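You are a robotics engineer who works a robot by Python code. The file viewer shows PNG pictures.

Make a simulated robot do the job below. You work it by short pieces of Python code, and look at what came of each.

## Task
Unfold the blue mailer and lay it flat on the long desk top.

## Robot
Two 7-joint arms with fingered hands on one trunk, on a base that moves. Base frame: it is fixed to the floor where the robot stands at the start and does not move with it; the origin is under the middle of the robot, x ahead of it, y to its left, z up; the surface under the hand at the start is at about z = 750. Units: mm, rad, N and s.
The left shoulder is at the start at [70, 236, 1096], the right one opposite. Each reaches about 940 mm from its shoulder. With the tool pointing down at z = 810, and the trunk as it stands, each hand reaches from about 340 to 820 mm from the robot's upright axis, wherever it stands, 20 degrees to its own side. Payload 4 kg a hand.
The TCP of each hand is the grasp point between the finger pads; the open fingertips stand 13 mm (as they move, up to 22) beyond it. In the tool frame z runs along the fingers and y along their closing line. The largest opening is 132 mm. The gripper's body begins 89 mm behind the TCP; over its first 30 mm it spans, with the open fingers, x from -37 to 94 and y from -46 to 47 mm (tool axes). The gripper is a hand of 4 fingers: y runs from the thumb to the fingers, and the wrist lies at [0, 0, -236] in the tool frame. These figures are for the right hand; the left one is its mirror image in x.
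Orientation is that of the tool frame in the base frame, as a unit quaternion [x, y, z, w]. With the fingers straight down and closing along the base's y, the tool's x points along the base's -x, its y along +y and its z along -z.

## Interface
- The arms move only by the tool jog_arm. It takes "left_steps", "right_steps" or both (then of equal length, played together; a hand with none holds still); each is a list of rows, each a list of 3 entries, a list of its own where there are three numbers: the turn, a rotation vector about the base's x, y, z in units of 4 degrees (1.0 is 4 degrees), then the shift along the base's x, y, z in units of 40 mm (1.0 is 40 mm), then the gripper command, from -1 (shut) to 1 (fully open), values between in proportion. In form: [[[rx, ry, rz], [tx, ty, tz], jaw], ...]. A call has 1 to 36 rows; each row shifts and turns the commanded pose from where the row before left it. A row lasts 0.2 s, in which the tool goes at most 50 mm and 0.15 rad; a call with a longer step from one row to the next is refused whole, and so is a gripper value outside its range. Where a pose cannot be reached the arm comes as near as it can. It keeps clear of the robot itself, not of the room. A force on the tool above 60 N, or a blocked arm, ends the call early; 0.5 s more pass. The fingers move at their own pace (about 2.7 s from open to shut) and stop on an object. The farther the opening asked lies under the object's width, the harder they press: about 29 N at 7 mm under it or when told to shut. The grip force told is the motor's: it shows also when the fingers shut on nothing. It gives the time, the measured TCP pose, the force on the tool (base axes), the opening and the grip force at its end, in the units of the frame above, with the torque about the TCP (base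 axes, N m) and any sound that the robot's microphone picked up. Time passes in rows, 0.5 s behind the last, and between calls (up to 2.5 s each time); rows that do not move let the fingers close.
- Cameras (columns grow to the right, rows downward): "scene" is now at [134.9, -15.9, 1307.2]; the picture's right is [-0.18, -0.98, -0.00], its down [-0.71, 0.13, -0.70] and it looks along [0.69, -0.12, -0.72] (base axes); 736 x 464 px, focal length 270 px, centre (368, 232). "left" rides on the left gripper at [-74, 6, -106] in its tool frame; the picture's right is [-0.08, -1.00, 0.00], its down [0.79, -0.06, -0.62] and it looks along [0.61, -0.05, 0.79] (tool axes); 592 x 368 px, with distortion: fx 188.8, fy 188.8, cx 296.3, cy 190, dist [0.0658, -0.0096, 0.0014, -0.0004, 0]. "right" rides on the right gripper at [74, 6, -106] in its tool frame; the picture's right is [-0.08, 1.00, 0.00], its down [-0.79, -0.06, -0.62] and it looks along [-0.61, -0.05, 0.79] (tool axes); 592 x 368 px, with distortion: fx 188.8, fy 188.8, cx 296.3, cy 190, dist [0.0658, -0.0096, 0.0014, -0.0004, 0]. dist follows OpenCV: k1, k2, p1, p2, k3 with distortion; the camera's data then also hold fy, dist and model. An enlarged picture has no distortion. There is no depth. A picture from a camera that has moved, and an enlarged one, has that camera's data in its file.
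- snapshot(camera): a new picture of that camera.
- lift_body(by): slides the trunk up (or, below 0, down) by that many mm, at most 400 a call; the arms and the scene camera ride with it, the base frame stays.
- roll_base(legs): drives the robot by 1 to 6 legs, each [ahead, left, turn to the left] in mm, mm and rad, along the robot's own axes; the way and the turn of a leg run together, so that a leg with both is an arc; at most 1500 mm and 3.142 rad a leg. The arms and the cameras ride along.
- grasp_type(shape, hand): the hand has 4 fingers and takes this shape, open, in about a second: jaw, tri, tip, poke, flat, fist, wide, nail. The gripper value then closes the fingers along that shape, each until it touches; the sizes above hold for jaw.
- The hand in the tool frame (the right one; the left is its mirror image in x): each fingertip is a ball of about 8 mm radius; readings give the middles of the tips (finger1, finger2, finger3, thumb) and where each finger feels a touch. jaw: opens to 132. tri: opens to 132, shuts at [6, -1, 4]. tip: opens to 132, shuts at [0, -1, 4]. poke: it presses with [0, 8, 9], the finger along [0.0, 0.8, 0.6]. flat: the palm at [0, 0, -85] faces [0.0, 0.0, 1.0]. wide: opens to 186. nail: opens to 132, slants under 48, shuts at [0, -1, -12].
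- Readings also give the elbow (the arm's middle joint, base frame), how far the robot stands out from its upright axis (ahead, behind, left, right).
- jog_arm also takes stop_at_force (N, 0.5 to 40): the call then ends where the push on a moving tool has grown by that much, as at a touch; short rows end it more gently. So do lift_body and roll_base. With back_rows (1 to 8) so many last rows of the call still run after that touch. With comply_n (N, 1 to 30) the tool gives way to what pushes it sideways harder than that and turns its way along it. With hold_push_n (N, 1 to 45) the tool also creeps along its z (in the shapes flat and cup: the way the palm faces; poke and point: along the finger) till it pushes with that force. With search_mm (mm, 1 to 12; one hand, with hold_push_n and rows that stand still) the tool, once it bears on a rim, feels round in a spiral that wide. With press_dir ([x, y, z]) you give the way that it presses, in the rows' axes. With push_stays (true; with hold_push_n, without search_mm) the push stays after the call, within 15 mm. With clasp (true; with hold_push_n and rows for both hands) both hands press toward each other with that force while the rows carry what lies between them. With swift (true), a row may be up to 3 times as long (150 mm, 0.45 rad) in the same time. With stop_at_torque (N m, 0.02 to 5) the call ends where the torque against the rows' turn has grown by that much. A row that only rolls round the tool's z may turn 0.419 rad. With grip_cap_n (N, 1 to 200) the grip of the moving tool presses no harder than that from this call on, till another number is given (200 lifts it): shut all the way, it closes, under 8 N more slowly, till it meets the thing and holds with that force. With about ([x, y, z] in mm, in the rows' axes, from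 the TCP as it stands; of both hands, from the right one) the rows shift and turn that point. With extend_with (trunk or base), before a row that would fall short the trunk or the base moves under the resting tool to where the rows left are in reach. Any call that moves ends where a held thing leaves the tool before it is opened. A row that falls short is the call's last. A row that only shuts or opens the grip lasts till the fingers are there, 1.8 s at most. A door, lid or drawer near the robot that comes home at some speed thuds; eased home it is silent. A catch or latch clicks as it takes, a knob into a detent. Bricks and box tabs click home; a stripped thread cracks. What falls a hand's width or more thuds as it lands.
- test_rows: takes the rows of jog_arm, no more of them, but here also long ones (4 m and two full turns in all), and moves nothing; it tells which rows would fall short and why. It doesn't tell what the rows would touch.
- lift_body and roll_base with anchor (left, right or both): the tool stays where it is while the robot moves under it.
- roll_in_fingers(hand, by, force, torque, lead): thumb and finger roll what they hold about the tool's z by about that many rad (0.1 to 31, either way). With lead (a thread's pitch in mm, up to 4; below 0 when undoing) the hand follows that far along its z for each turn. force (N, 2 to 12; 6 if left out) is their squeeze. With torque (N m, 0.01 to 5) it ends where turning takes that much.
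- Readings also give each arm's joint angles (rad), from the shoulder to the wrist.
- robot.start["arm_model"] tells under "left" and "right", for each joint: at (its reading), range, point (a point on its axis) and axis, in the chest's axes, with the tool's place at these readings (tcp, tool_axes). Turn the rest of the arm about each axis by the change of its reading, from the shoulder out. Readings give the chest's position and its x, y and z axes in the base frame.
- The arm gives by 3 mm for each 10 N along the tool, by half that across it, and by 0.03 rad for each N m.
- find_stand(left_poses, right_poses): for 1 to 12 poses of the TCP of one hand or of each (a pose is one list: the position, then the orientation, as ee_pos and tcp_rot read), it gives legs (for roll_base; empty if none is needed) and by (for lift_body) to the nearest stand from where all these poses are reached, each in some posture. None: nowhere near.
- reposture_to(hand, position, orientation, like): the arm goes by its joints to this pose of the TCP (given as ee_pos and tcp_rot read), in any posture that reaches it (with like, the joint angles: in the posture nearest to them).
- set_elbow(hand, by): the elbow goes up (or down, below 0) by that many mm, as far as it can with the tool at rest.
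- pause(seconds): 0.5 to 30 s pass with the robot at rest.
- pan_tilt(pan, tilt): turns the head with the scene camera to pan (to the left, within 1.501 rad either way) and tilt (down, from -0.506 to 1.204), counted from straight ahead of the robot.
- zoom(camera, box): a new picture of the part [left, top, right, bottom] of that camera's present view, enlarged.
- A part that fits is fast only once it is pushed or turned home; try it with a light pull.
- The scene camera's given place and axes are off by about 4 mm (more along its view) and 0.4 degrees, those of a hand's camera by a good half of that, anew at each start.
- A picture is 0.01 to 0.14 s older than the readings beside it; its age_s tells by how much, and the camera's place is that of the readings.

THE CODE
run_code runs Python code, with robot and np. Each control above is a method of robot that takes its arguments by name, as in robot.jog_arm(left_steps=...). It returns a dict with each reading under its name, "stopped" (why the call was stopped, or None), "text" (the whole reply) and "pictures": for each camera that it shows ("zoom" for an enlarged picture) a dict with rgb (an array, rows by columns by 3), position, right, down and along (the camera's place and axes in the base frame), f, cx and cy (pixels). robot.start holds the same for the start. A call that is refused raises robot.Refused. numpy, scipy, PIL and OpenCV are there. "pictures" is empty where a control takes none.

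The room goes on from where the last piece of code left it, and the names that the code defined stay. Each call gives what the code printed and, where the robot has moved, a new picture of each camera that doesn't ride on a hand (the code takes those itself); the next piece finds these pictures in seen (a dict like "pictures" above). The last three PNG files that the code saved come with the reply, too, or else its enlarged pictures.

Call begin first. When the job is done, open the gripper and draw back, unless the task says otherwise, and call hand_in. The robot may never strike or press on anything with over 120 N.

Request:
begin()

```text
The code runs in /workdir/runs/start0.
clock: 0.0
left_ee_pos: [577.8, 90.1, 1039.5]
left_tcp_rot: [0.0, 1.0, 0.0, -0.001]
left_contact_force: [0.2, 0.0, 0.4]
left_moment: [-0.02, 0.02, 0.03]
left_gripper_width: 131.8
left_gripper_force: 0.1
left_shape: jaw
left_fingertips: [[-22.3, 74.0, 6.2], [0.4, 74.8, 5.0], [23.3, 74.4, 4.8], [-0.3, -75.8, 4.3]]
left_joint angles: [2.354, 0.145, -2.135, 1.283, -1.445, 0.852, -2.178]
left_elbow: [329.0, 261.0, 1329.4]
right_ee_pos: [472.2, -363.1, 969.4]
right_tcp_rot: [0.0, 1.0, 0.002, -0.001]
right_contact_force: [0.6, 1.3, -0.6]
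right_moment: [0.01, 0.0, 0.01]
right_gripper_width: 132.3
right_gripper_force: 0.1
right_shape: jaw
right_fingertips: [[22.7, 74.0, 5.3], [-0.4, 73.7, 4.5], [-23.5, 74.2, 4.9], [0.4, -74.9, 4.7]]
right_joint angles: [-0.335, 2.435, 0.374, 1.943, -1.114, 0.691, 0.857]
right_elbow: [187.3, -452.6, 1345.8]
trunk travel left (down, up): [-575.0, 365.0]
robot x, y, heading: [-1.9, 0.6, -0.007]
stands out: [678.0, 288.0, 340.0, 537.0]
chest position: [3.9, -1.0, 1094.3]
chest axes: [[1.0, 0.0, -0.0034], [0.0, 1.0, 0.0011], [0.0034, -0.0011, 1.0]]
head pan, tilt: [-0.178, 0.796]
at 0 s; pictures: scene
```

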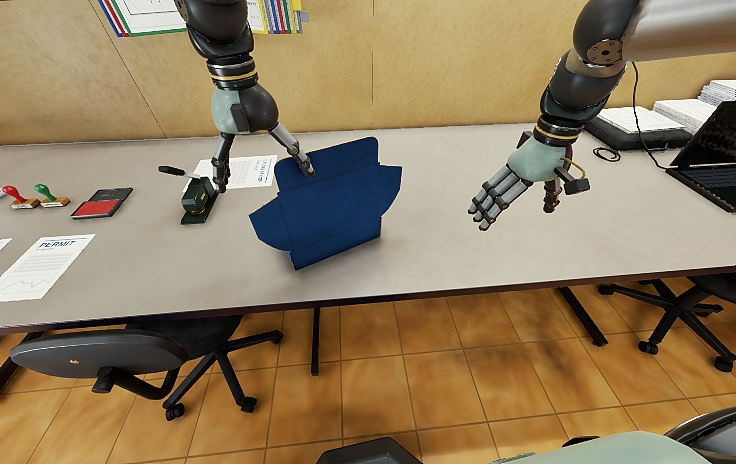

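```python
from PIL import Image
def save(p,name,scale=1):
    im=Image.fromarray(np.asarray(p['rgb']).astype('uint8'))
    if scale!=1: im=im.resize((int(im.width*scale),int(im.height*scale)),Image.LANCZOS)
    im.save(name)
z=robot.zoom(camera='scene',box=[230,115,430,285])
print(z['text'])
save(z['pictures']['zoom'],'z.png')
l=robot.snapshot(camera='left'); save(l['pictures']['left'],'l.png',2)
r=robot.snapshot(camera='right'); save(r['pictures']['right'],'r.png',2)
print(l['text'])
print(robot.start.keys())
print({k:v for k,v in z['pictures']['zoom'].items() if k!='rgb'})
print({k:v for k,v in l['pictures']['left'].items() if k!='rgb'})
```

```text
2.73 times; it has an f, cx and cy of its own
taken
dict_keys(['stopped', 'text', 'clock', 'left_ee_pos', 'left_tcp_rot', 'left_contact_force', 'left_moment', 'left_gripper_width', 'left_gripper_force', 'left_shape', 'left_fingertips', 'left_joint angles', 'left_elbow', 'right_ee_pos', 'right_tcp_rot', 'right_contact_force', 'right_moment', 'right_gripper_width', 'right_gripper_force', 'right_shape', 'right_fingertips', 'right_joint angles', 'right_elbow', 'trunk travel left (down, up)', 'robot x, y, heading', 'stands out', 'chest position', 'chest axes', 'head pan, tilt', 'pictures', 'arm_model'])
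{'position': array([ 134.9,  -15.9, 1307.2]), 'right': array([-1.771e-01, -9.842e-01, -5.000e-04]), 'down': array([-0.7053,  0.1273, -0.6973]), 'along': array([ 0.6864, -0.1232, -0.7167]), 'f': 735.7, 'cx': 471.7, 'cy': 319.3, 'age_s': 0.024}
{'position': array([ 651.4,   96.1, 1145.6]), 'right': array([ 0.0774, -0.997 , -0.0023]), 'down': array([-0.7832, -0.0622,  0.6187]), 'along': array([-0.6169, -0.0461, -0.7856]), 'f': 188.8, 'cx': 296.3, 'cy': 190.0, 'fy': 188.8, 'dist': array([ 0.0658, -0.0096,  0.0014, -0.0004,  0.    ]), 'model': 'radial', 'age_s': 0.015}
at 0 s; pictures: z.png, l.png, r.png
```

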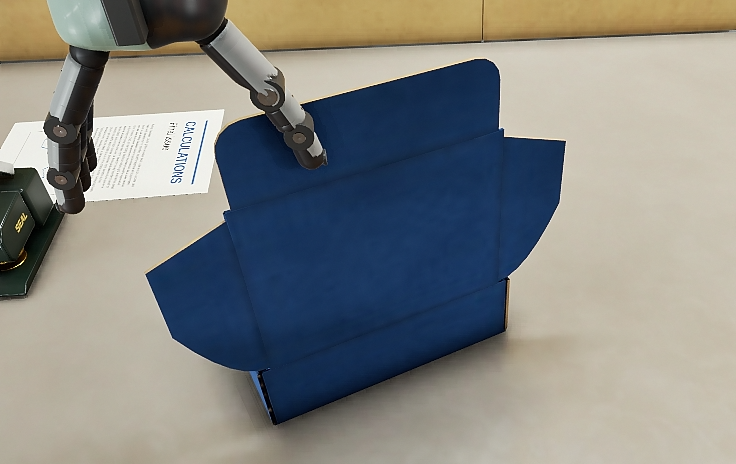

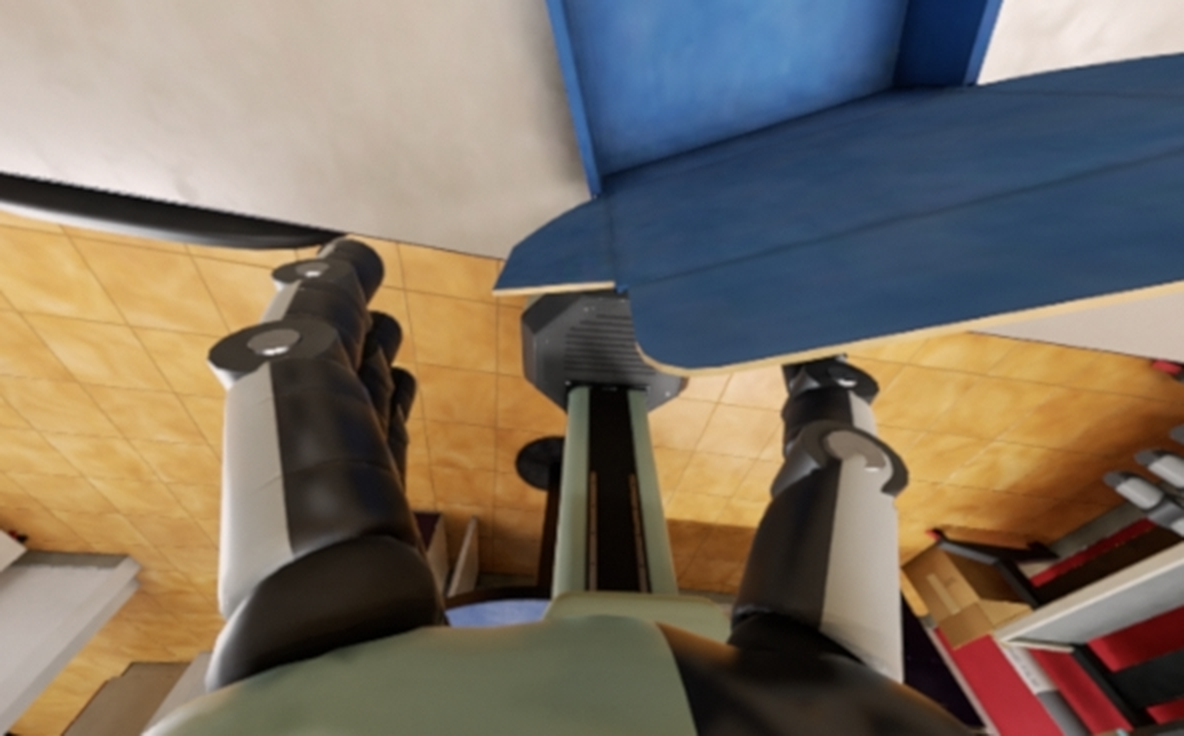

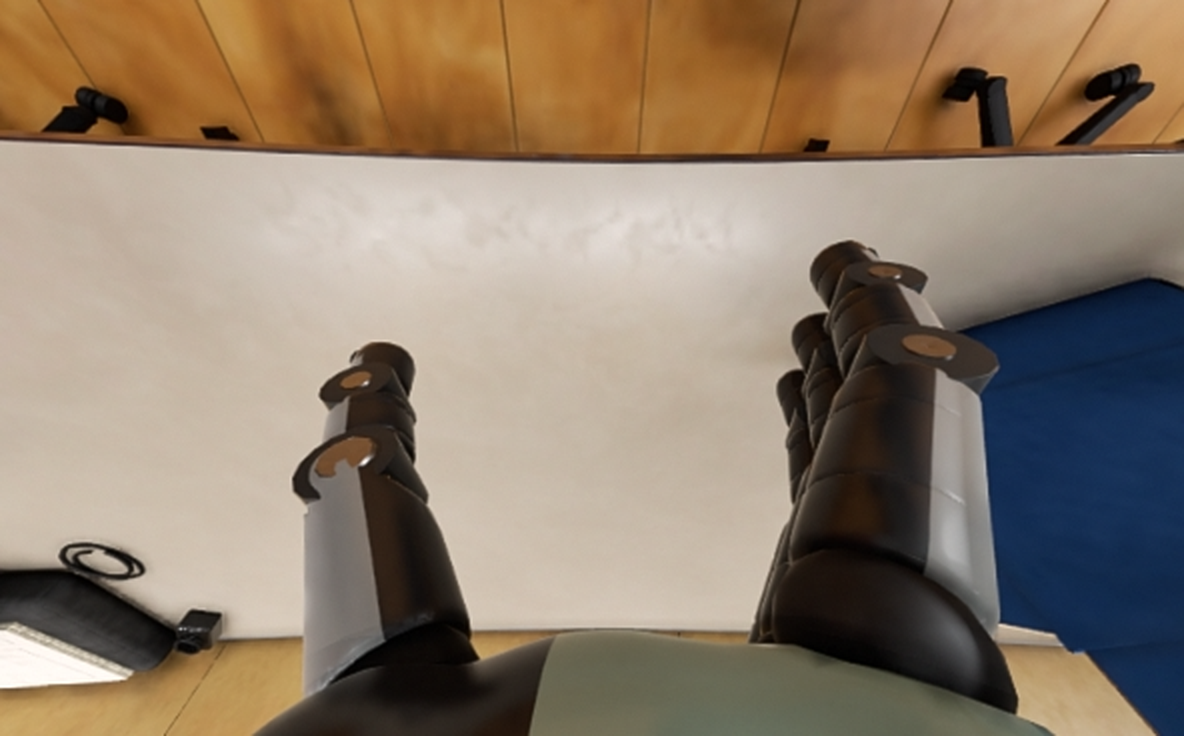

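```python
import cv2
from scipy.spatial.transform import Rotation as R
np.set_printoptions(precision=1,suppress=True,linewidth=150)
def ray(p,u,v):
    if 'dist' in p and p.get('dist') is not None:
        K=np.array([[p['f'],0,p['cx']],[0,p.get('fy',p['f']),p['cy']],[0,0,1]])
        n=cv2.undistortPointsIter(np.array([[[u,v]]],float),K,np.array(p['dist'],float),None,None,(3,100,1e-9))[0,0]
        x,y=n
    else:
        x=(u-p['cx'])/p['f']; y=(v-p['cy'])/p['f']
    d=np.array(p['along'])+x*np.array(p['right'])+y*np.array(p['down'])
    return np.array(p['position'],float),d/np.linalg.norm(d)
def onz(p,u,v,z=750):
    o,d=ray(p,u,v); return o+d*(z-o[2])/d[2]
def proj(p,X):
    X=np.atleast_2d(X)-np.array(p['position'])
    c=np.stack([X@p['right'],X@p['down'],X@p['along']],1)
    x=c[:,0]/c[:,2];y=c[:,1]/c[:,2]
    if 'dist' in p and p.get('dist') is not None:
        k1,k2,p1,p2,k3=p['dist']; r2=x*x+y*y; g=1+k1*r2+k2*r2*r2+k3*r2**3
        x,y=x*g+2*p1*x*y+p2*(r2+2*x*x), y*g+p1*(r2+2*y*y)+2*p2*x*y
    return np.stack([p['cx']+p['f']*x,p['cy']+p.get('fy',p['f'])*y],1)
def tri(obs):
    A=np.zeros((3,3));b=np.zeros(3);rs=[]
    for p,u,v in obs:
        o,d=ray(p,u,v);M=np.eye(3)-np.outer(d,d);A+=M;b+=M@o;rs.append((o,M))
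    X=np.linalg.solve(A,b)
    return X,[round(float(np.linalg.norm(M@(X-o))),1) for o,M in rs]
Z0=z['pictures']['zoom'];L0=l['pictures']['left'];R0=r['pictures']['right']
print(onz(Z0,275,424),onz(Z0,505,331))
S0=robot.start['pictures']['scene']
for n,uv in dict(edge1=(0,328),edge2=(368,298),edge3=(735,266),back1=(0,146),back2=(500,125),seal=(195,222),seal2=(215,195),paper=(273,186),paper2=(277,156),cable=(600,155),lap=(668,170)).items(): print(n,onz(S0,*uv))
print(tri([(Z0,146,274),(L0,495/2,292/2)]))
print(tri([(Z0,224,212),(L0,625/2,290/2)]))
print(tri([(Z0,258,371),(L0,598/2,195/2)]))
print(robot.start['arm_model'])
```

```text
[567.5  92.1 750. ] [ 645.7 -142.8  750. ]
edge1 [526.1 715.4 750. ]
edge2 [457.5 -73.7 750. ]
edge3 [  381.5 -1017.    750. ]
back1 [1436.6 1315.7  750. ]
back2 [1248.3 -845.8  750. ]
seal [801.6 390.5 750. ]
seal2 [928.2 359.2 750. ]
paper [945.4 172.4 750. ]
paper2 [1147.6  169.6  750. ]
cable [  926.  -1098.6   750. ]
lap [  786.8 -1264.2   750. ]
(array([557.6, 142.8, 954.8]), [0.6, 0.6])
(array([578.4,  79.6, 986.7]), [3.5, 3.5])
(array([578.3,  90.7, 814.9]), [3.9, 3.9])
{'left': {'at': [2.35462, 0.14399, -2.13454, 1.28229, -1.44443, 0.8512, -2.17747], 'range': [[-1.15192, 2.96706], [-0.40143, 2.56563], [-2.56563, 2.56563], [0.03491, 2.51327], [-1.46608, 1.46608], [-2.00713, 2.00713], [-3.00197, 3.00197]], 'point': [[66.3, 163.4, 0.3], [66.3, 236.7, 0.3], [139.1, 251.7, 73.3], [323.5, 260.6, 234.6], [520.7, 59.1, 236.2], [569.5, 92.7, 184.7], [569.8, 92.7, 129.7]], 'axis': [[0.0, -1.0, 0.0011], [-0.7085, 0.0008, 0.7058], [-0.6984, -0.1443, -0.701], [0.5447, 0.5281, -0.6515], [-0.5375, -0.3764, -0.7546], [-0.57, 0.8216, -0.0038], [-0.0054, 0.001, 1.0]], 'slides': [False, False, False, False, False, False, False], 'tcp': [570.7, 92.5, -51.6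], 'tool_axes': [[-1.0, 0.0001, -0.0054], [0.0001, 1.0, -0.001], [0.0054, -0.001, -1.0]]}, 'right': {'at': [-0.33458, 2.43473, 0.37333, 1.9422, -1.11439, 0.69202, 0.85731], 'range': [[-1.15192, 2.96706], [-0.40143, 2.56563], [-2.56563, 2.56563], [0.03491, 2.51327], [-1.46608, 1.46608], [-2.00713, 2.00713], [-3.00197, 3.00197]], 'point': [[66.3, -161.1, 0.7], [66.3, -234.3, 0.8], [92.0, -301.9, 75.8], [182.2, -450.9, 248.3], [425.2, -328.4, 174.7], [463.4, -361.2, 114.5], [463.7, -361.3, 59.5]], 'axis': [[0.0, -1.0, 0.0011], [-0.9457, 0.0004, 0.3251], [0.2472, -0.6486, 0.7198], [-0.1484, 0.7088, 0.6896], [0.5779, -0.5037, 0.6421], [0.6549, 0.7557, 0.0034], [0.0062, -0.0009, -1.0]], 'slides': [False, False, False, False, False, False, False], 'tcp': [464.9, -361.4, -121.9], 'tool_axes': [[-1.0, 0.0005, -0.0062], [0.0005, 1.0, -0.0009], [0.0062, -0.0009, -1.0]]}}
at 0 s; pictures: none, as the robot has not moved
```

```python
ST=dict(robot.start)
JAW={'left':1.0,'right':1.0}
def upd(r):
    global ST
    for k,v in r.items():
        if k not in('pictures',): ST[k]=v
    return r
def pose(h): return np.array(ST[h+'_ee_pos'],float),R.from_quat(ST[h+'_tcp_rot'])
def mkrows(p0,R0,wps,jaw,step=30,astep=0.12):
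    rows=[]
    for w in wps:
        p1=p0 if w[0] is None else np.array(w[0],float); R1=R0 if (len(w)<2 or w[1] is None) else w[1]
        j=jaw if len(w)<3 or w[2] is None else w[2]; jaw=j
        rv=(R1*R0.inv()).as_rotvec(); d=p1-p0
        n=max(1,int(np.ceil(max(np.linalg.norm(d)/step,np.linalg.norm(rv)/astep))))
        for i in range(n): rows.append([list(map(float,np.degrees(rv)/4/n)),list(map(float,d/40/n)),float(j)])
        p0,R0=p1,R1
    return rows,jaw
def brief(r,hs=('left','right')):
    s='t=%.1f stopped=%s'%(r.get('clock',-1),r.get('stopped'))
    for h in hs:
        s+='\n  %s pos %s F %s M %s w %s g %s'%(h,np.array(r[h+'_ee_pos']),np.array(r[h+'_contact_force']),r[h+'_moment'],r[h+'_gripper_width'],r[h+'_gripper_force'])
    known={'stopped','text','clock','pictures','trunk travel left (down, up)','robot x, y, heading','stands out','chest position','chest axes','head pan, tilt'}
    for k in r:
        if k in known: continue
        if any(k==h+'_'+x for h in('left','right') for x in('ee_pos','tcp_rot','contact_force','moment','gripper_width','gripper_force','shape','fingertips','joint angles','elbow')): continue
        s+='\n  %s: %s'%(k,r[k])
    ex=[ln for ln in r['text'].split('\n') if ln.split(':')[0] not in r]
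    if ex: s+='\n  '+' | '.join(ex)
    print(s)
def go(h,wps,step=30,astep=0.12,quiet=False,**kw):
    p0,R0=pose(h); rows,j=mkrows(p0,R0,wps,JAW[h],step,astep)
    for i in range(0,len(rows),36):
        r=upd(robot.jog_arm(**{h+'_steps':rows[i:i+36]},**kw))
        if r['stopped']: break
    JAW[h]=j
    if not quiet: brief(r,(h,))
    return r
def test(h,wps,step=45,astep=0.14):
    p0,R0=pose(h); rows,j=mkrows(p0,R0,wps,JAW[h],step,astep)
    r=robot.test_rows(**{h+'_steps':rows[:36]}); print(len(rows),r['text']); return r
DOWN=R.from_quat([0,1,0,0])
def Rz(a): return R.from_euler('z',a,degrees=True)
def Ry(a): return R.from_euler('y',a,degrees=True)
def Rx(a): return R.from_euler('x',a,degrees=True)
def snap(c,name=None,scale=2):
    p=robot.snapshot(camera=c)['pictures'][c]
    if name: save(p,name,scale)
    return p
def zoom(c,box,name=None):
    p=robot.zoom(camera=c,box=[int(b) for b in box])['pictures']['zoom']
    if name: save(p,name)
    return p
test('left',[([578,90,1110],None),([730,40,1110],Ry(25)*DOWN)])
test('left',[([578,90,1110],None),([730,40,1110],Ry(-25)*DOWN)])
```

```text
6 left hand would fall short: row 3, 4, 5, 6 (row 3: joint 3, 5 at its end (1 is at the shoulder); short by 31.0 mm and 0.087 rad; no clear posture reaches the last pose from here; it does with the base 200.0 mm ahead and 0.0 to the left; with extend_with the robot looks for a place from which the rows are in reach)
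left fingertips at the last pose, as now bent (base frame): [[747.0, 115.0, 1097.0], [727.0, 115.0, 1106.0], [706.0, 115.0, 1116.0], [727.0, -35.0, 1107.0]]
6 every row is in reach
left fingertips at the last pose, as now bent (base frame): [[752.0, 115.0, 1116.0], [731.0, 115.0, 1106.0], [710.0, 115.0, 1097.0], [730.0, -35.0, 1107.0]]
at 0 s; pictures: scene
```

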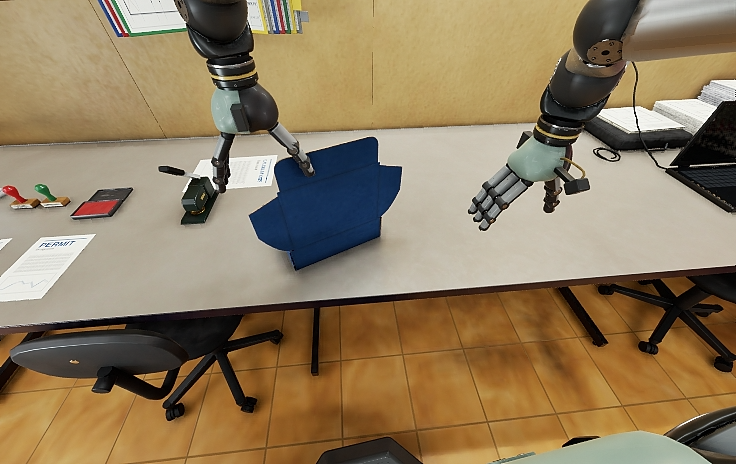

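```python
r=upd(robot.lift_body(by=120)); brief(r)
go('left',[([740,20,1130],Ry(-28)*DOWN)])
L1=snap('left','l.png')
print(ST['left_joint angles'])
```

```text
t=2.0 stopped=None
  left pos [ 578.6   89.3 1159.6] F [0.6 0.8 0.4] M [-0.01, 0.0, 0.01] w 131.8 g 0.0
  right pos [ 472.2 -363.8 1088.8] F [-0.8 -0.4 -0.1] M [-0.01, 0.03, 0.0] w 132.3 g 0.1
t=4.4 stopped=None
  left pos [ 738.7   21.1 1131.5] F [-0.4  0.7  0.5] M [0.0, 0.0, 0.02] w 131.8 g 0.1
  left joints allow a turn about the tool's z of: [1.222, -5.236]
[2.204, -0.012, -2.173, 1.087, -1.084, 0.396, -1.986]
at 4 s; pictures: scene, l.png
```

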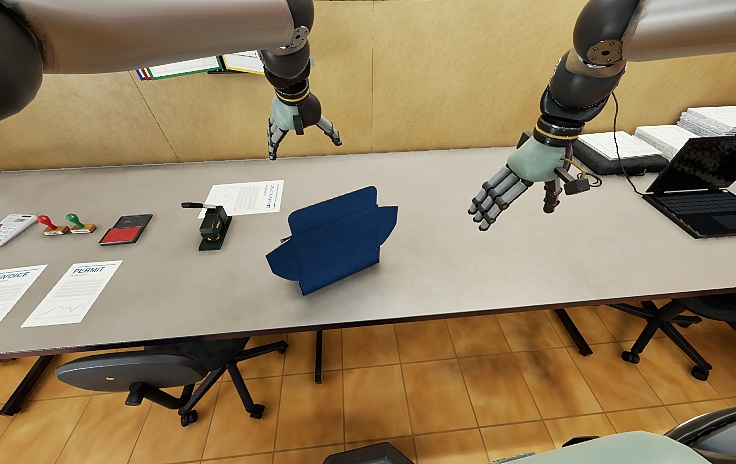

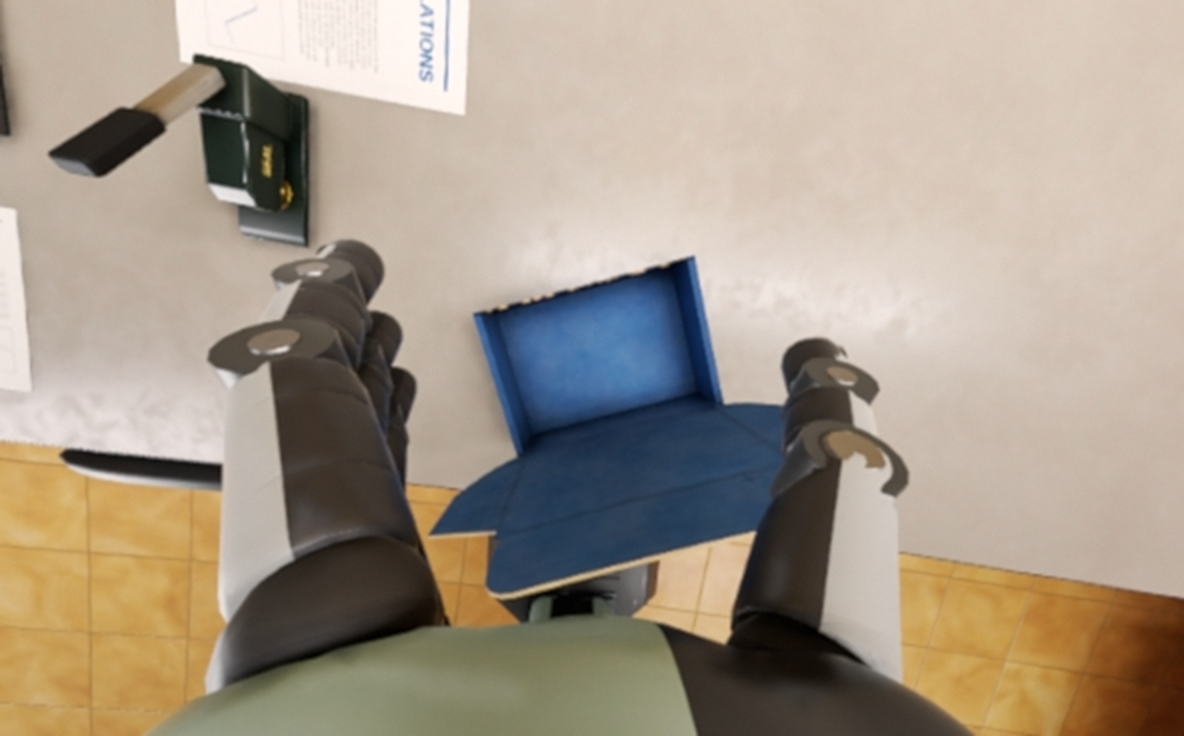

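```python
L1z=zoom('left',[220,115,380,240],'z.png')
S1=seen['scene']
S1z=zoom('scene',[250,170,410,305],'z2.png')
print({k:v for k,v in L1z.items() if k!='rgb'},L1z['rgb'].shape)
```

```text
{'position': array([ 752.7,   27.6, 1258.2]), 'right': array([ 0.1, -1. ,  0. ]), 'down': array([-1. , -0.1,  0.2]), 'along': array([-0.2, -0. , -1. ]), 'f': 568.0, 'cx': 285.1, 'cy': 223.5, 'age_s': 0.02} (373, 592, 3)
at 4 s; pictures: z.png, z2.png
```

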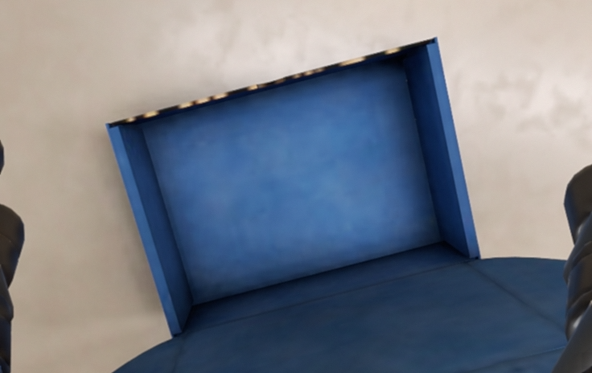

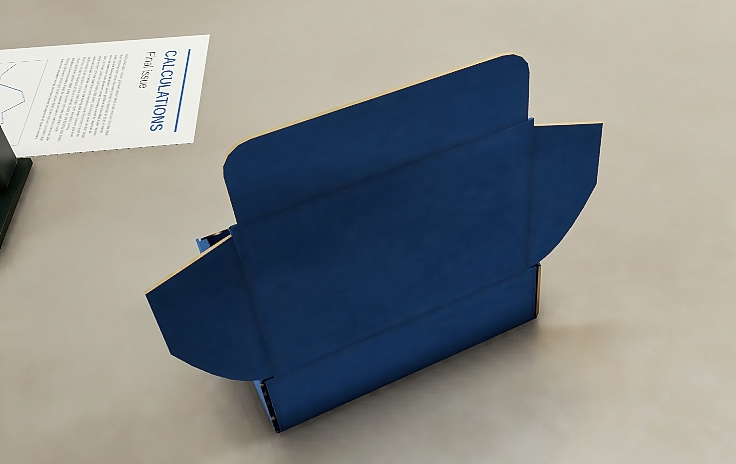

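```python
print('BL',tri([(L1z,173,336),(S1z,255,381),(Z0,251,372)]))
print('BR',tri([(L1z,480,258),(S1z,541,263),(Z0,510,278)]))
print('FL',tri([(L1z,107,125),(S1z,196,240)]))
for uv in[(107,125),(436,38),(480,258),(173,336)]: print(onz(L1z,*uv,812))
for uv in[(142,125),(403,60),(440,243),(192,303)]: print('floor',onz(L1z,*uv,753))
print(onz(S1z,277,433),onz(S1z,538,318))
print('dustL',tri([(L1,429/2,534/2),(S1z,146,293),(Z0,146,274)]))
print('dustR',tri([(S1z,602,124),(Z0,566,141)]))
print('lidR',tri([(S1z,533,118),(Z0,504,129)]))
print('lidL',tri([(S1z,230,227),(Z0,224,212),(L1,497/2,531/2)]))
print('tuckL',tri([(S1z,240,142),(L1,505/2,597/2)]))
```

```text
BL (array([575.1,  96.6, 816.1]), [5.7, 2.4, 3.5])
BR (array([ 655.5, -149.4,  816. ]), [4.1, 2.3, 1.8])
FL (array([741.7, 150.5, 809.8]), [2.5, 2.5])
[741.8 147.3 812. ]
[823.9 -99.1 812. ]
[ 654.9 -155.4  812. ]
[574.2  91.5 812. ]
floor [742.3 133.1 753. ]
floor [813.1 -89.2 753. ]
floor [ 653.8 -140.5  753. ]
floor [583.6  83.7 753. ]
[566.6  93.2 750. ] [ 645.5 -144.5  750. ]
dustL (array([557.9, 143.2, 954.3]), [0.9, 0.5, 0.5])
dustR (array([ 663.5, -193. ,  960.4]), [0.4, 0.4])
lidR (array([ 649.2, -134.6,  986.9]), [0.3, 0.3])
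lidL (array([580.3,  82.7, 983.6]), [1.5, 1.3, 2.4])
tuckL (array([ 582. ,   62.3, 1052.6]), [1.6, 1.6])
at 4 s; pictures: none, as the robot has not moved
```

```python
r=upd(robot.pan_tilt(pan=-0.1,tilt=1.2)); S2=r['pictures']['scene']; brief(r)
print(ST['stands out'],ST['robot x, y, heading'],ST['chest position'])
```

```text
Traceback (most recent call last):
  File "code7", line 1, in <module>
    r=upd(robot.pan_tilt(pan=-0.1,tilt=1.2)); S2=r['pictures']['scene']; brief(r)
                                                 ~~~~~~~~~~~~~^^^^^^^^^
KeyError: 'scene'
at 6 s; pictures: scene
```

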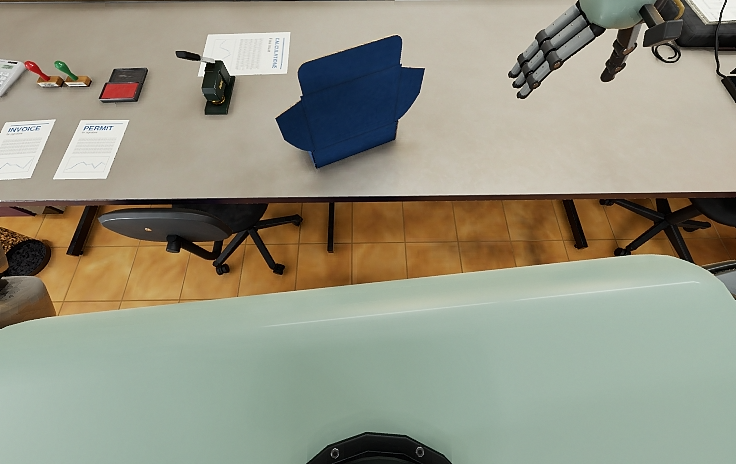

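```python
S2=seen['scene']
for n,uv,zz in [('wheelL1',(279,272),0),('wheelL2',(222,272),0),('leg',(331,252),0),('leg2',(582,247),0),('wheelR',(620,255),0),('chairback',(228,226),850),('chairback2',(228,226),700)]: print(n,onz(S2,*uv,zz))
print('chairback',tri([(S2,228,228),(S1,204,378),(S0,187,358)]))
print('base front',onz(S1,355,444,250),onz(S1,355,444,150),tri([(S1,384,441),(S0,388,436)]))
print(ST['stands out'],ST['robot x, y, heading'],ST['chest position'])
r=upd(robot.pan_tilt(pan=-0.1,tilt=0.85))
```

```text
wheelL1 [470.  428.8   0. ]
wheelL2 [500.  727.5   0. ]
leg [552.4 150.9   0. ]
leg2 [  444.2 -1209.9     0. ]
wheelR [  380.2 -1395.9     0. ]
chairback [366.9 277.7 850. ]
chairback2 [436.6 355.5 700. ]
chairback (array([414.2, 340.5, 707.3]), [13.9, 7.4, 11.4])
base front [265.8   6.5 250. ] [276.9   8.5 150. ] (array([228.2, -79.2, 498.2]), [3.0, 3.0])
[772.0, 288.0, 303.0, 538.0] [-1.9, 0.6, -0.007] [4.3, -1.1, 1216.0]
at 7 s; pictures: scene
```

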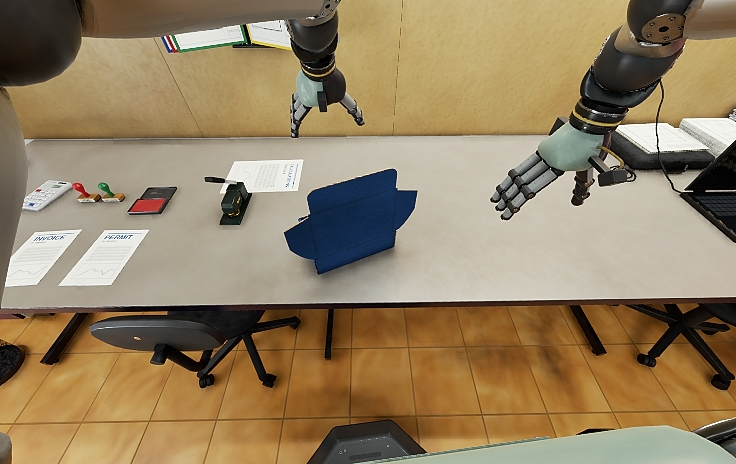

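```python
r=upd(robot.roll_base(legs=[[0,-200,0],[150,0,0]])); brief(r); print(ST['robot x, y, heading'],ST['chest position'])
go('right',[([520,-680,1080],None)])
print(ST['right_joint angles'],ST['left_joint angles'])
test('left',[([783,24,1130],DOWN),([783,24,1130],Rz(108.3)*DOWN),([783,24,800],None)])
test('left',[([783,24,1130],DOWN),([783,24,1130],Rz(108.3)*DOWN),([783,24,800],None),([700,-100,800],Rz(189)*DOWN),([600,-220,800],Rz(270)*DOWN)]) if False else None
upd(robot.pan_tilt(pan=0.0,tilt=0.85));
```

```text
t=10.3 stopped=None
  left pos [ 888.8 -180.6 1131.7] F [-0.2  0.5  0.2] M [0.01, -0.02, -0.01] w 131.8 g 0.0
  right pos [ 622.4 -566.2 1090. ] F [0.6 0.4 0.1] M [-0.02, 0.03, -0.01] w 132.3 g 0.1
[152.7, -203.8, -0.001] [155.3, -204.0, 1216.6]
t=12.5 stopped=None
  right pos [ 517.3 -680.7 1081.1] F [-0.2  0.3  0.1] M [0.01, 0.0, -0.03] w 132.3 g 0.0
  right joints allow a turn about the tool's z of: [2.443, -3.491]
[0.133, 2.269, -0.103, 2.08, -1.237, 0.621, 0.532] [2.204, -0.01, -2.171, 1.089, -1.082, 0.393, -1.984]
28 every row is in reach
left fingertips at the last pose, as now bent (base frame): [[705.0, 24.0, 795.0], [712.0, 2.0, 795.0], [720.0, -20.0, 795.0], [855.0, 49.0, 796.0]]
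at 14 s; pictures: scene
```

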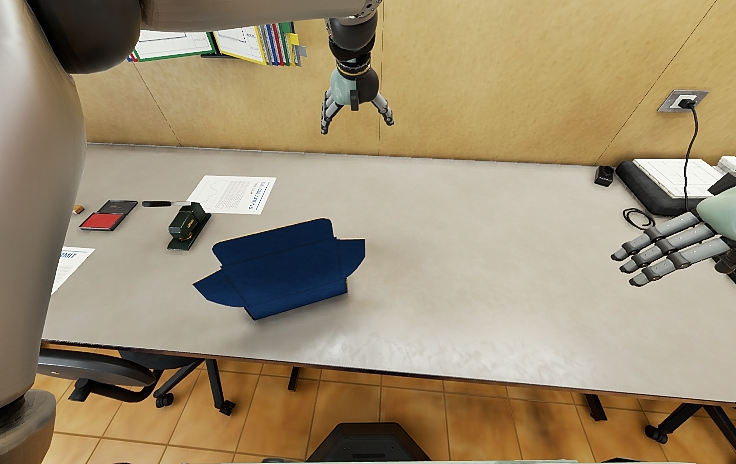

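```python
def jw(w): return float(np.clip(-1+2*w/132,-1,1))
go('left',[([800,30,1130],DOWN,jw(60)),([800,30,1130],Rz(108.3)*DOWN),([783,24,960],None)],step=35)
print(ST['left_joint angles'],ST['left_elbow'],ST['left_fingertips'])
L2=snap('left','l.png')
```

```text
t=20.2 stopped=None
  left pos [782.8  24.7 959.4] F [ 0.  -0.3 -0.9] M [-0.03, -0.01, 0.01] w 60.1 g 0.3
  left joints allow a turn about the tool's z of: [2.793, -3.491]
[2.033, 0.403, -2.276, 1.333, -1.169, 0.525, -0.365] [523.3, 146.0, 1348.2] [[-23.5, 38.0, 5.3], [-0.1, 38.1, 4.9], [23.1, 38.0, 4.9], [0.2, -39.4, 3.9]]
at 20 s; pictures: scene, l.png
```

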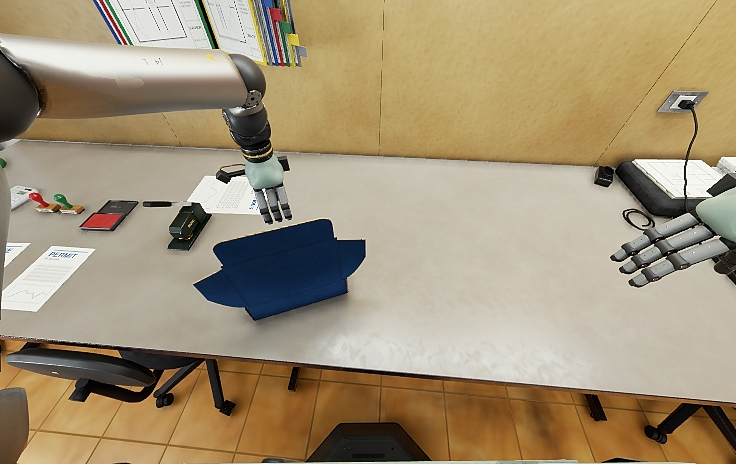

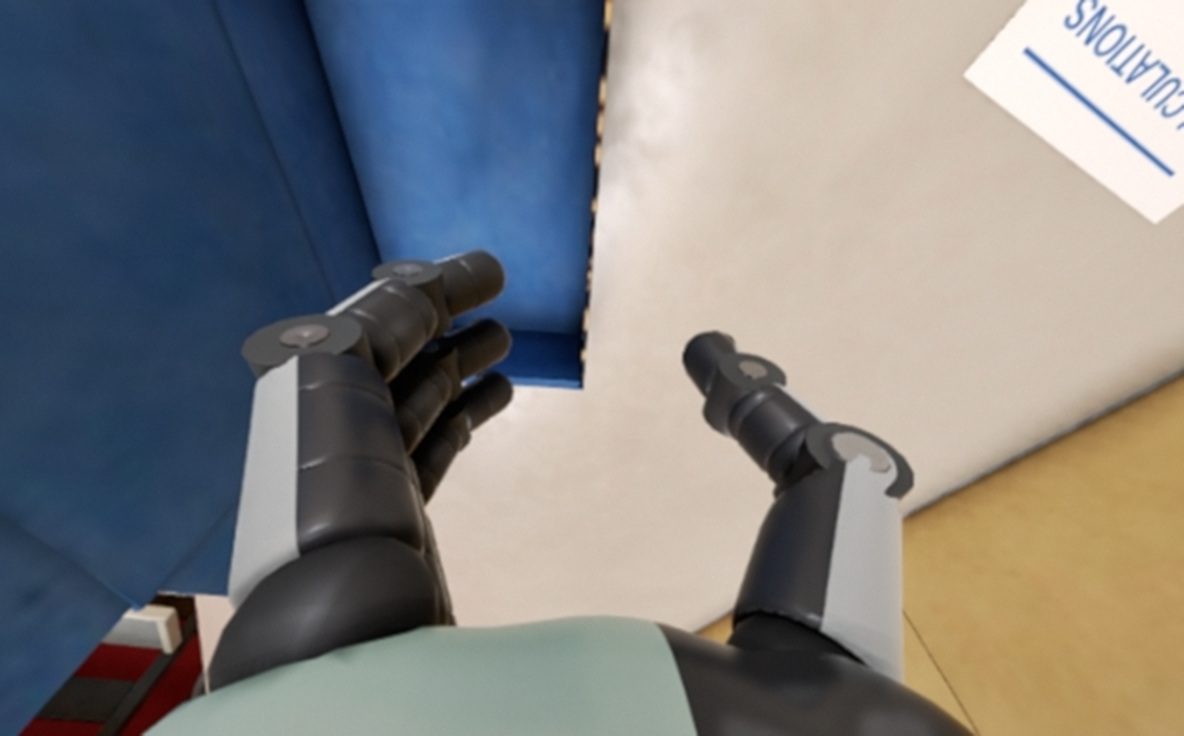

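```python
for uv in[(304,5),(298,100),(292,190)]: print(onz(L2,*uv,812))
print(tri([(L2,292,194),(L1z,436,38)]))
def boxpath(c0,h0,c1,h1,n,z,off=87):
    w=[]
    for i in range(1,n+1):
        s=i/n; c=np.array(c0)*(1-s)+np.array(c1)*s; h=h0+(h1-h0)*s
        w.append(([c[0]+off*np.cos(np.radians(h)),c[1]+off*np.sin(np.radians(h)),z],Rz(h+90)*DOWN))
    return w
go('left',[([782,24,840],None)],step=25)
L3=snap('left','l.png')
test('left',[([782,24,795],None)]+boxpath((699,-3.3),18.3,(720,-220),180,24,797))
```

```text
[753.2 117.3 812. ]
[779.5  41.2 812. ]
[825.2 -92.  812. ]
(array([825.3, -97.5, 816. ]), [2.1, 2.1])
t=21.7 stopped=None
  left pos [780.2  23.9 840.5] F [-0.5 -0.5 -0.4] M [-0.03, 0.01, -0.01] w 60.1 g 0.1
  left joints allow a turn about the tool's z of: [2.793, -3.491]
26 every row is in reach
left fingertips at the last pose, as now bent (base frame): [[672.0, -242.0, 791.0], [672.0, -219.0, 791.0], [672.0, -196.0, 791.0], [594.0, -219.0, 793.0]]
at 22 s; pictures: scene, l.png
```

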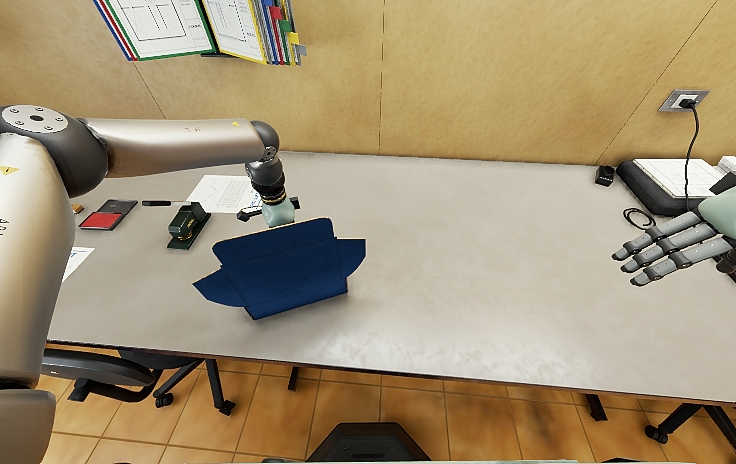

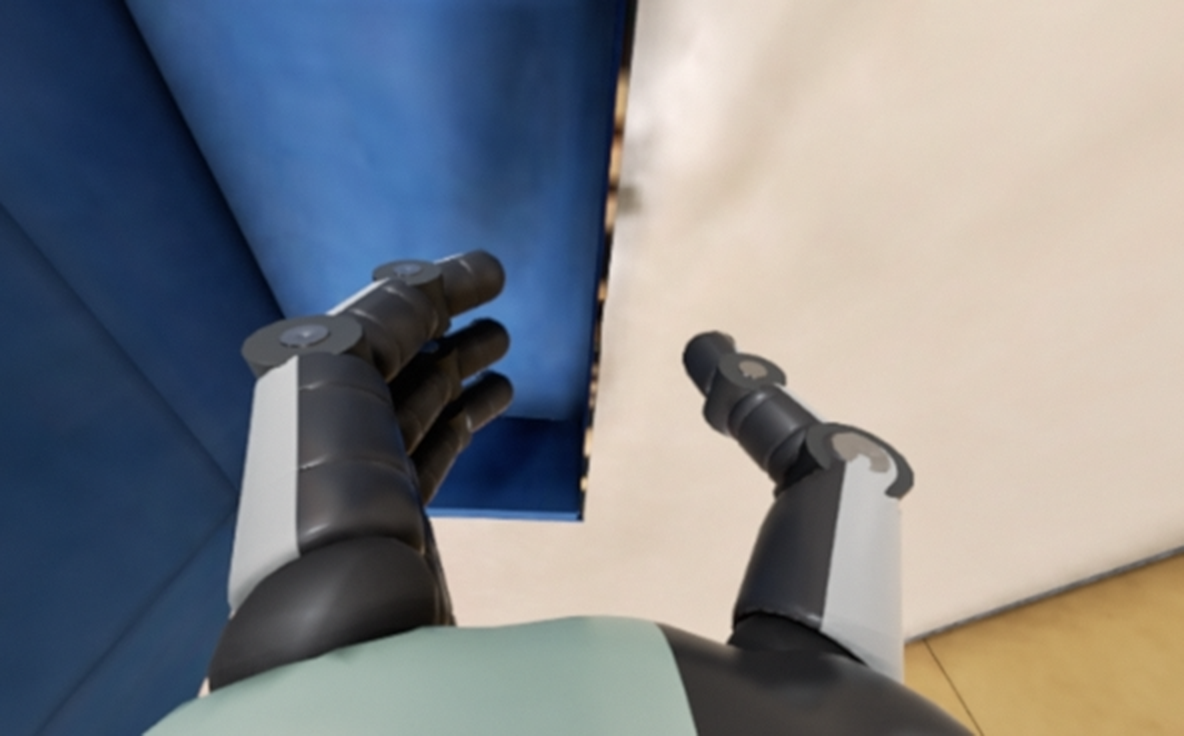

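```python
for uv in[(315,5),(305,120),(292,255)]: print(onz(L3,*uv,814))
go('left',[([784,24.5,796],None)],step=15,stop_at_force=5)
def grip(h,j,n=1,**kw):
    r=upd(robot.jog_arm(**{h+'_steps':[[[0,0,0],[0,0,0],float(j)]]*n},**kw)); JAW[h]=j; brief(r,(h,)); return r
grip('left',-1,4,grip_cap_n=14)
print(ST['left_fingertips'],ST['left_elbow'])
L4=snap('left','l.png')
```

```text
[756.7 106.7 814. ]
[774.5  55.5 814. ]
[825.2 -95.4 814. ]
t=24.1 stopped=None
  left pos [785.2  26.3 795. ] F [ 0.8 -0.6 -0.5] M [-0.02, -0.05, 0.0] w 60.1 g 0.0
  left joints allow a turn about the tool's z of: [2.793, -3.665]
t=27.2 stopped=None
  left pos [785.2  26.5 795. ] F [-0.4 -0.3  0.5] M [-0.02, 0.04, 0.04] w 0.0 g 13.9
  left_mean force: [-0.05, 0.17, 0.01]
  left_touch: [[-22.5, -1.6, 4.6], [-0.1, -1.2, 5.2], [22.3, -1.8, 4.7], [-0.1, -5.1, 3.2]]
  right_mean force: [-0.08, 0.1, -0.08]
  left joints allow a turn about the tool's z of: [2.793, -3.665]
[[-22.7, 3.9, 4.7], [-0.3, 3.8, 5.8], [22.2, 4.1, 4.7], [0.2, -11.7, 2.8]] [548.5, 142.5, 1228.9]
at 27 s; pictures: scene, l.png
```

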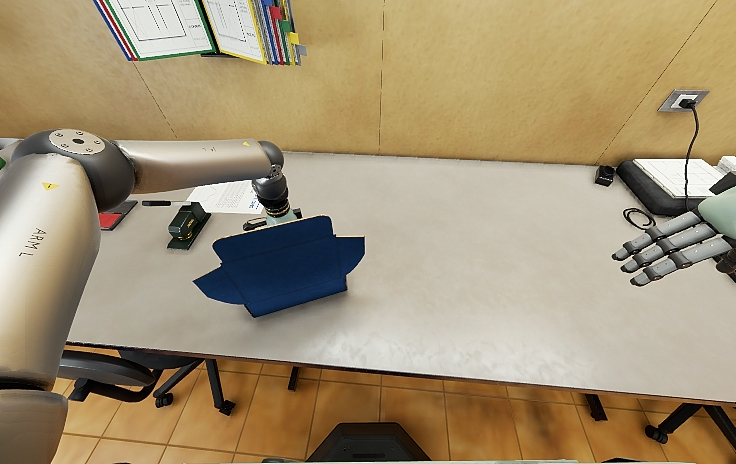

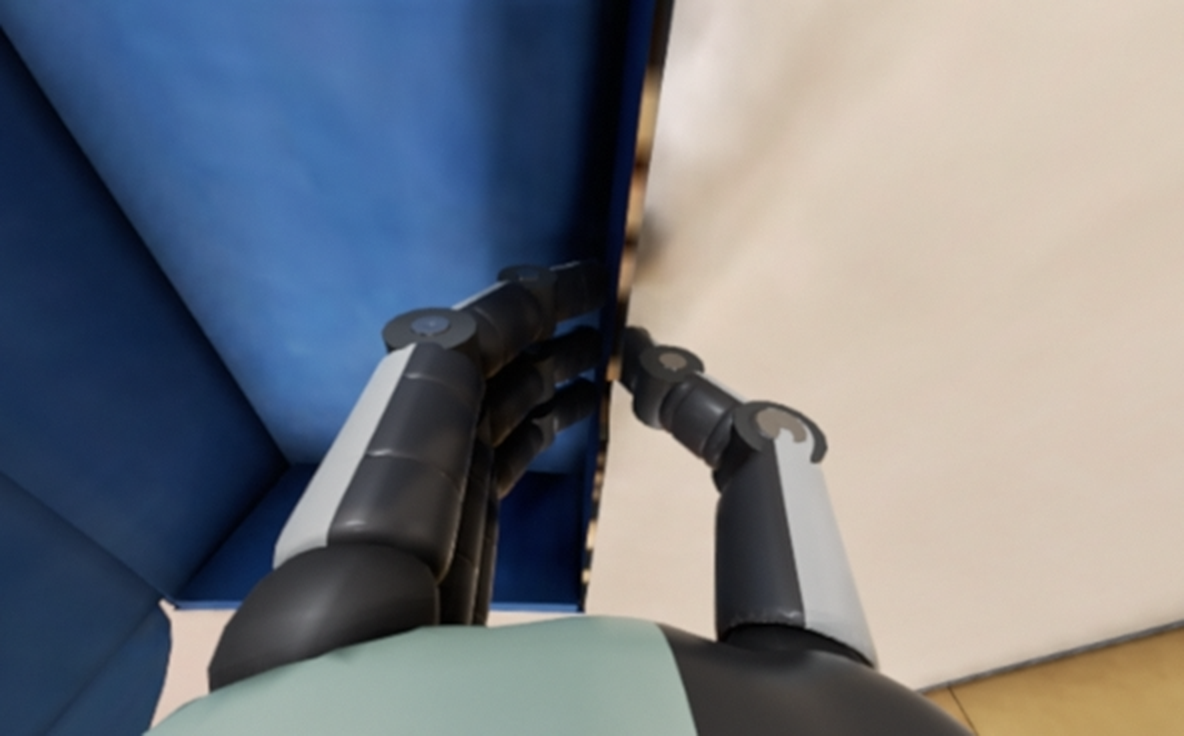

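```python
W=boxpath((702.6,-0.8),18.3,(720,-220),180,28,797)
go('left',W[:14],step=30,astep=0.06)
print(ST['left_joint angles'],ST['left_elbow'])
```

```text
t=33.3 stopped=None
  left pos [699.6 -25.7 797.4] F [ 0.4 -0.1 -0.3] M [-0.05, -0.04, -0.01] w 0.0 g 13.9
  left_touch: [[-23.6, -2.1, 5.4], [0.2, -2.5, 4.9], [22.8, -1.9, 4.9], [-0.1, -4.6, 2.7]]
  left joints allow a turn about the tool's z of: [4.363, -1.92]
[1.534, 0.543, -1.861, 1.562, -1.264, -0.035, 1.175] [532.7, 187.9, 1200.1]
at 33 s; pictures: scene
```

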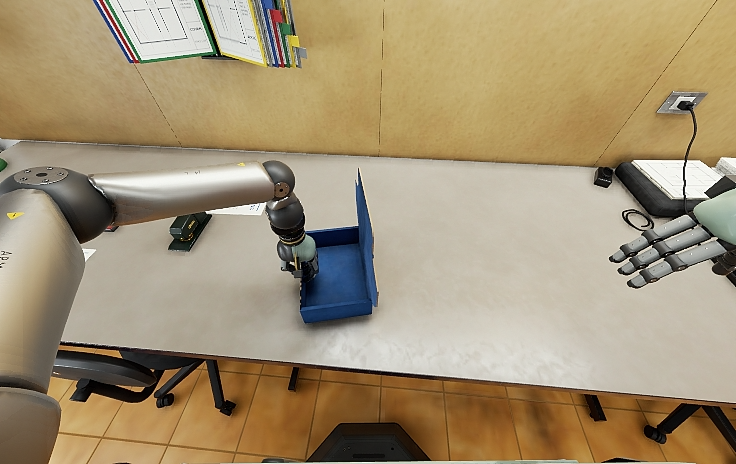

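```python
Sa=zoom('scene',[280,215,400,335],'z.png')
go('left',W[14:],step=30,astep=0.06)
print(ST['left_joint angles'],ST['left_elbow'])
Sb=zoom('scene',[280,140,500,330],'z2.png')
```

```text
t=39.2 stopped=None
  left pos [ 630.3 -219.   797.3] F [-0.3 -0.8 -0.6] M [0.01, 0.01, -0.01] w 0.0 g 13.8
  left_touch: [[-23.1, -2.1, 6.2], [0.0, -1.7, 4.4], [23.5, -1.7, 5.6], [-0.3, -5.3, 2.6]]
  left joints allow a turn about the tool's z of: [6.283, 0.0]
[1.457, 0.126, -1.778, 1.527, -1.347, -0.106, 2.978] [562.6, 45.1, 1180.4]
at 39 s; pictures: scene, z.png, z2.png
```

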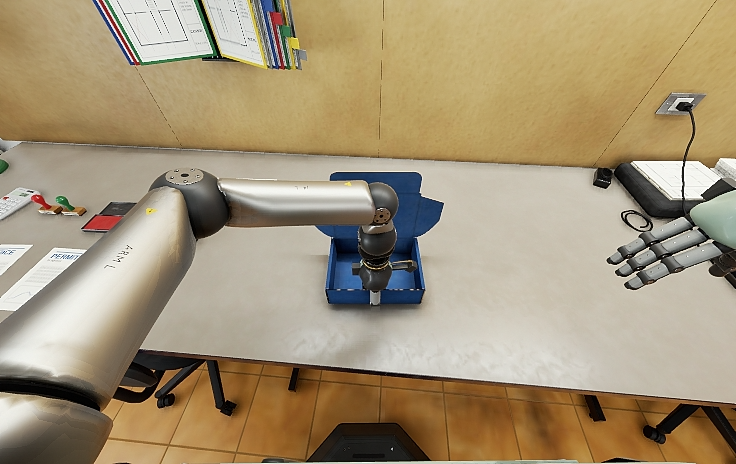

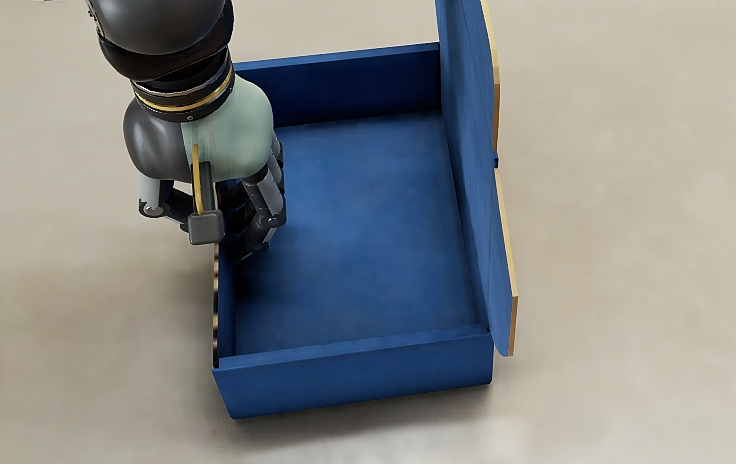

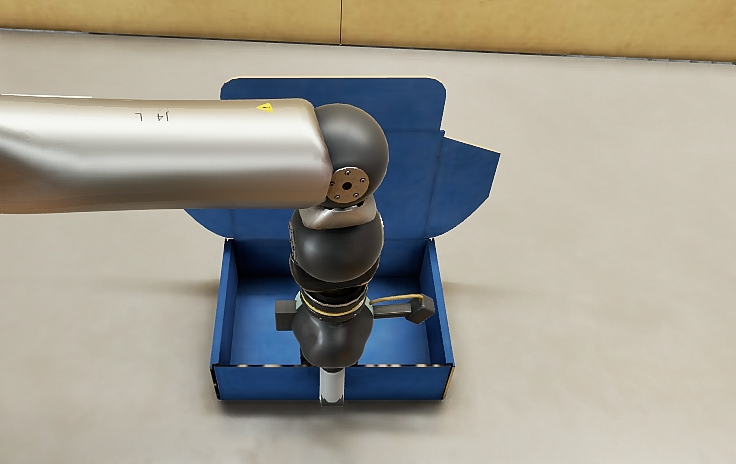

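```python
p,Rr=pose('left')
go('left',[(p+[0,0,-2],None)])
grip('left',jw(50),3)
p,Rr=pose('left')
go('left',[(p+[0,0,50],None),([690,-230,850],Rz(265)*DOWN,1.0)])
L5=snap('left','l.png')
L5z=zoom('left',[150,90,450,280],'z.png')
```

```text
t=39.7 stopped=None
  left pos [ 631.3 -218.4  795.6] F [-0.4 -0.2  0.2] M [-0.04, -0.06, -0.03] w 0.0 g 13.5
  left_touch: [[-22.6, -2.8, 5.1], [0.1, -1.8, 5.5], [22.5, -2.4, 5.0], [0.4, -5.1, 3.4]]
  left joints allow a turn about the tool's z of: [6.283, 0.0]
t=41.9 stopped=None
  left pos [ 631.3 -218.4  795.7] F [ 0.3 -0.5 -0.4] M [0.01, 0.02, -0.01] w 50.1 g 0.0
  left_mean force: [-0.12, -0.09, 0.08]
  right_mean force: [-0.07, 0.12, -0.02]
  left joints allow a turn about the tool's z of: [6.283, 0.0]
t=43.9 stopped=None
  left pos [ 689.7 -231.3  850.4] F [-0.4  0.1  0. ] M [0.03, -0.01, 0.02] w 131.2 g 0.1
  left joints allow a turn about the tool's z of: [6.283, -0.175]
at 44 s; pictures: scene, l.png, z.png
```

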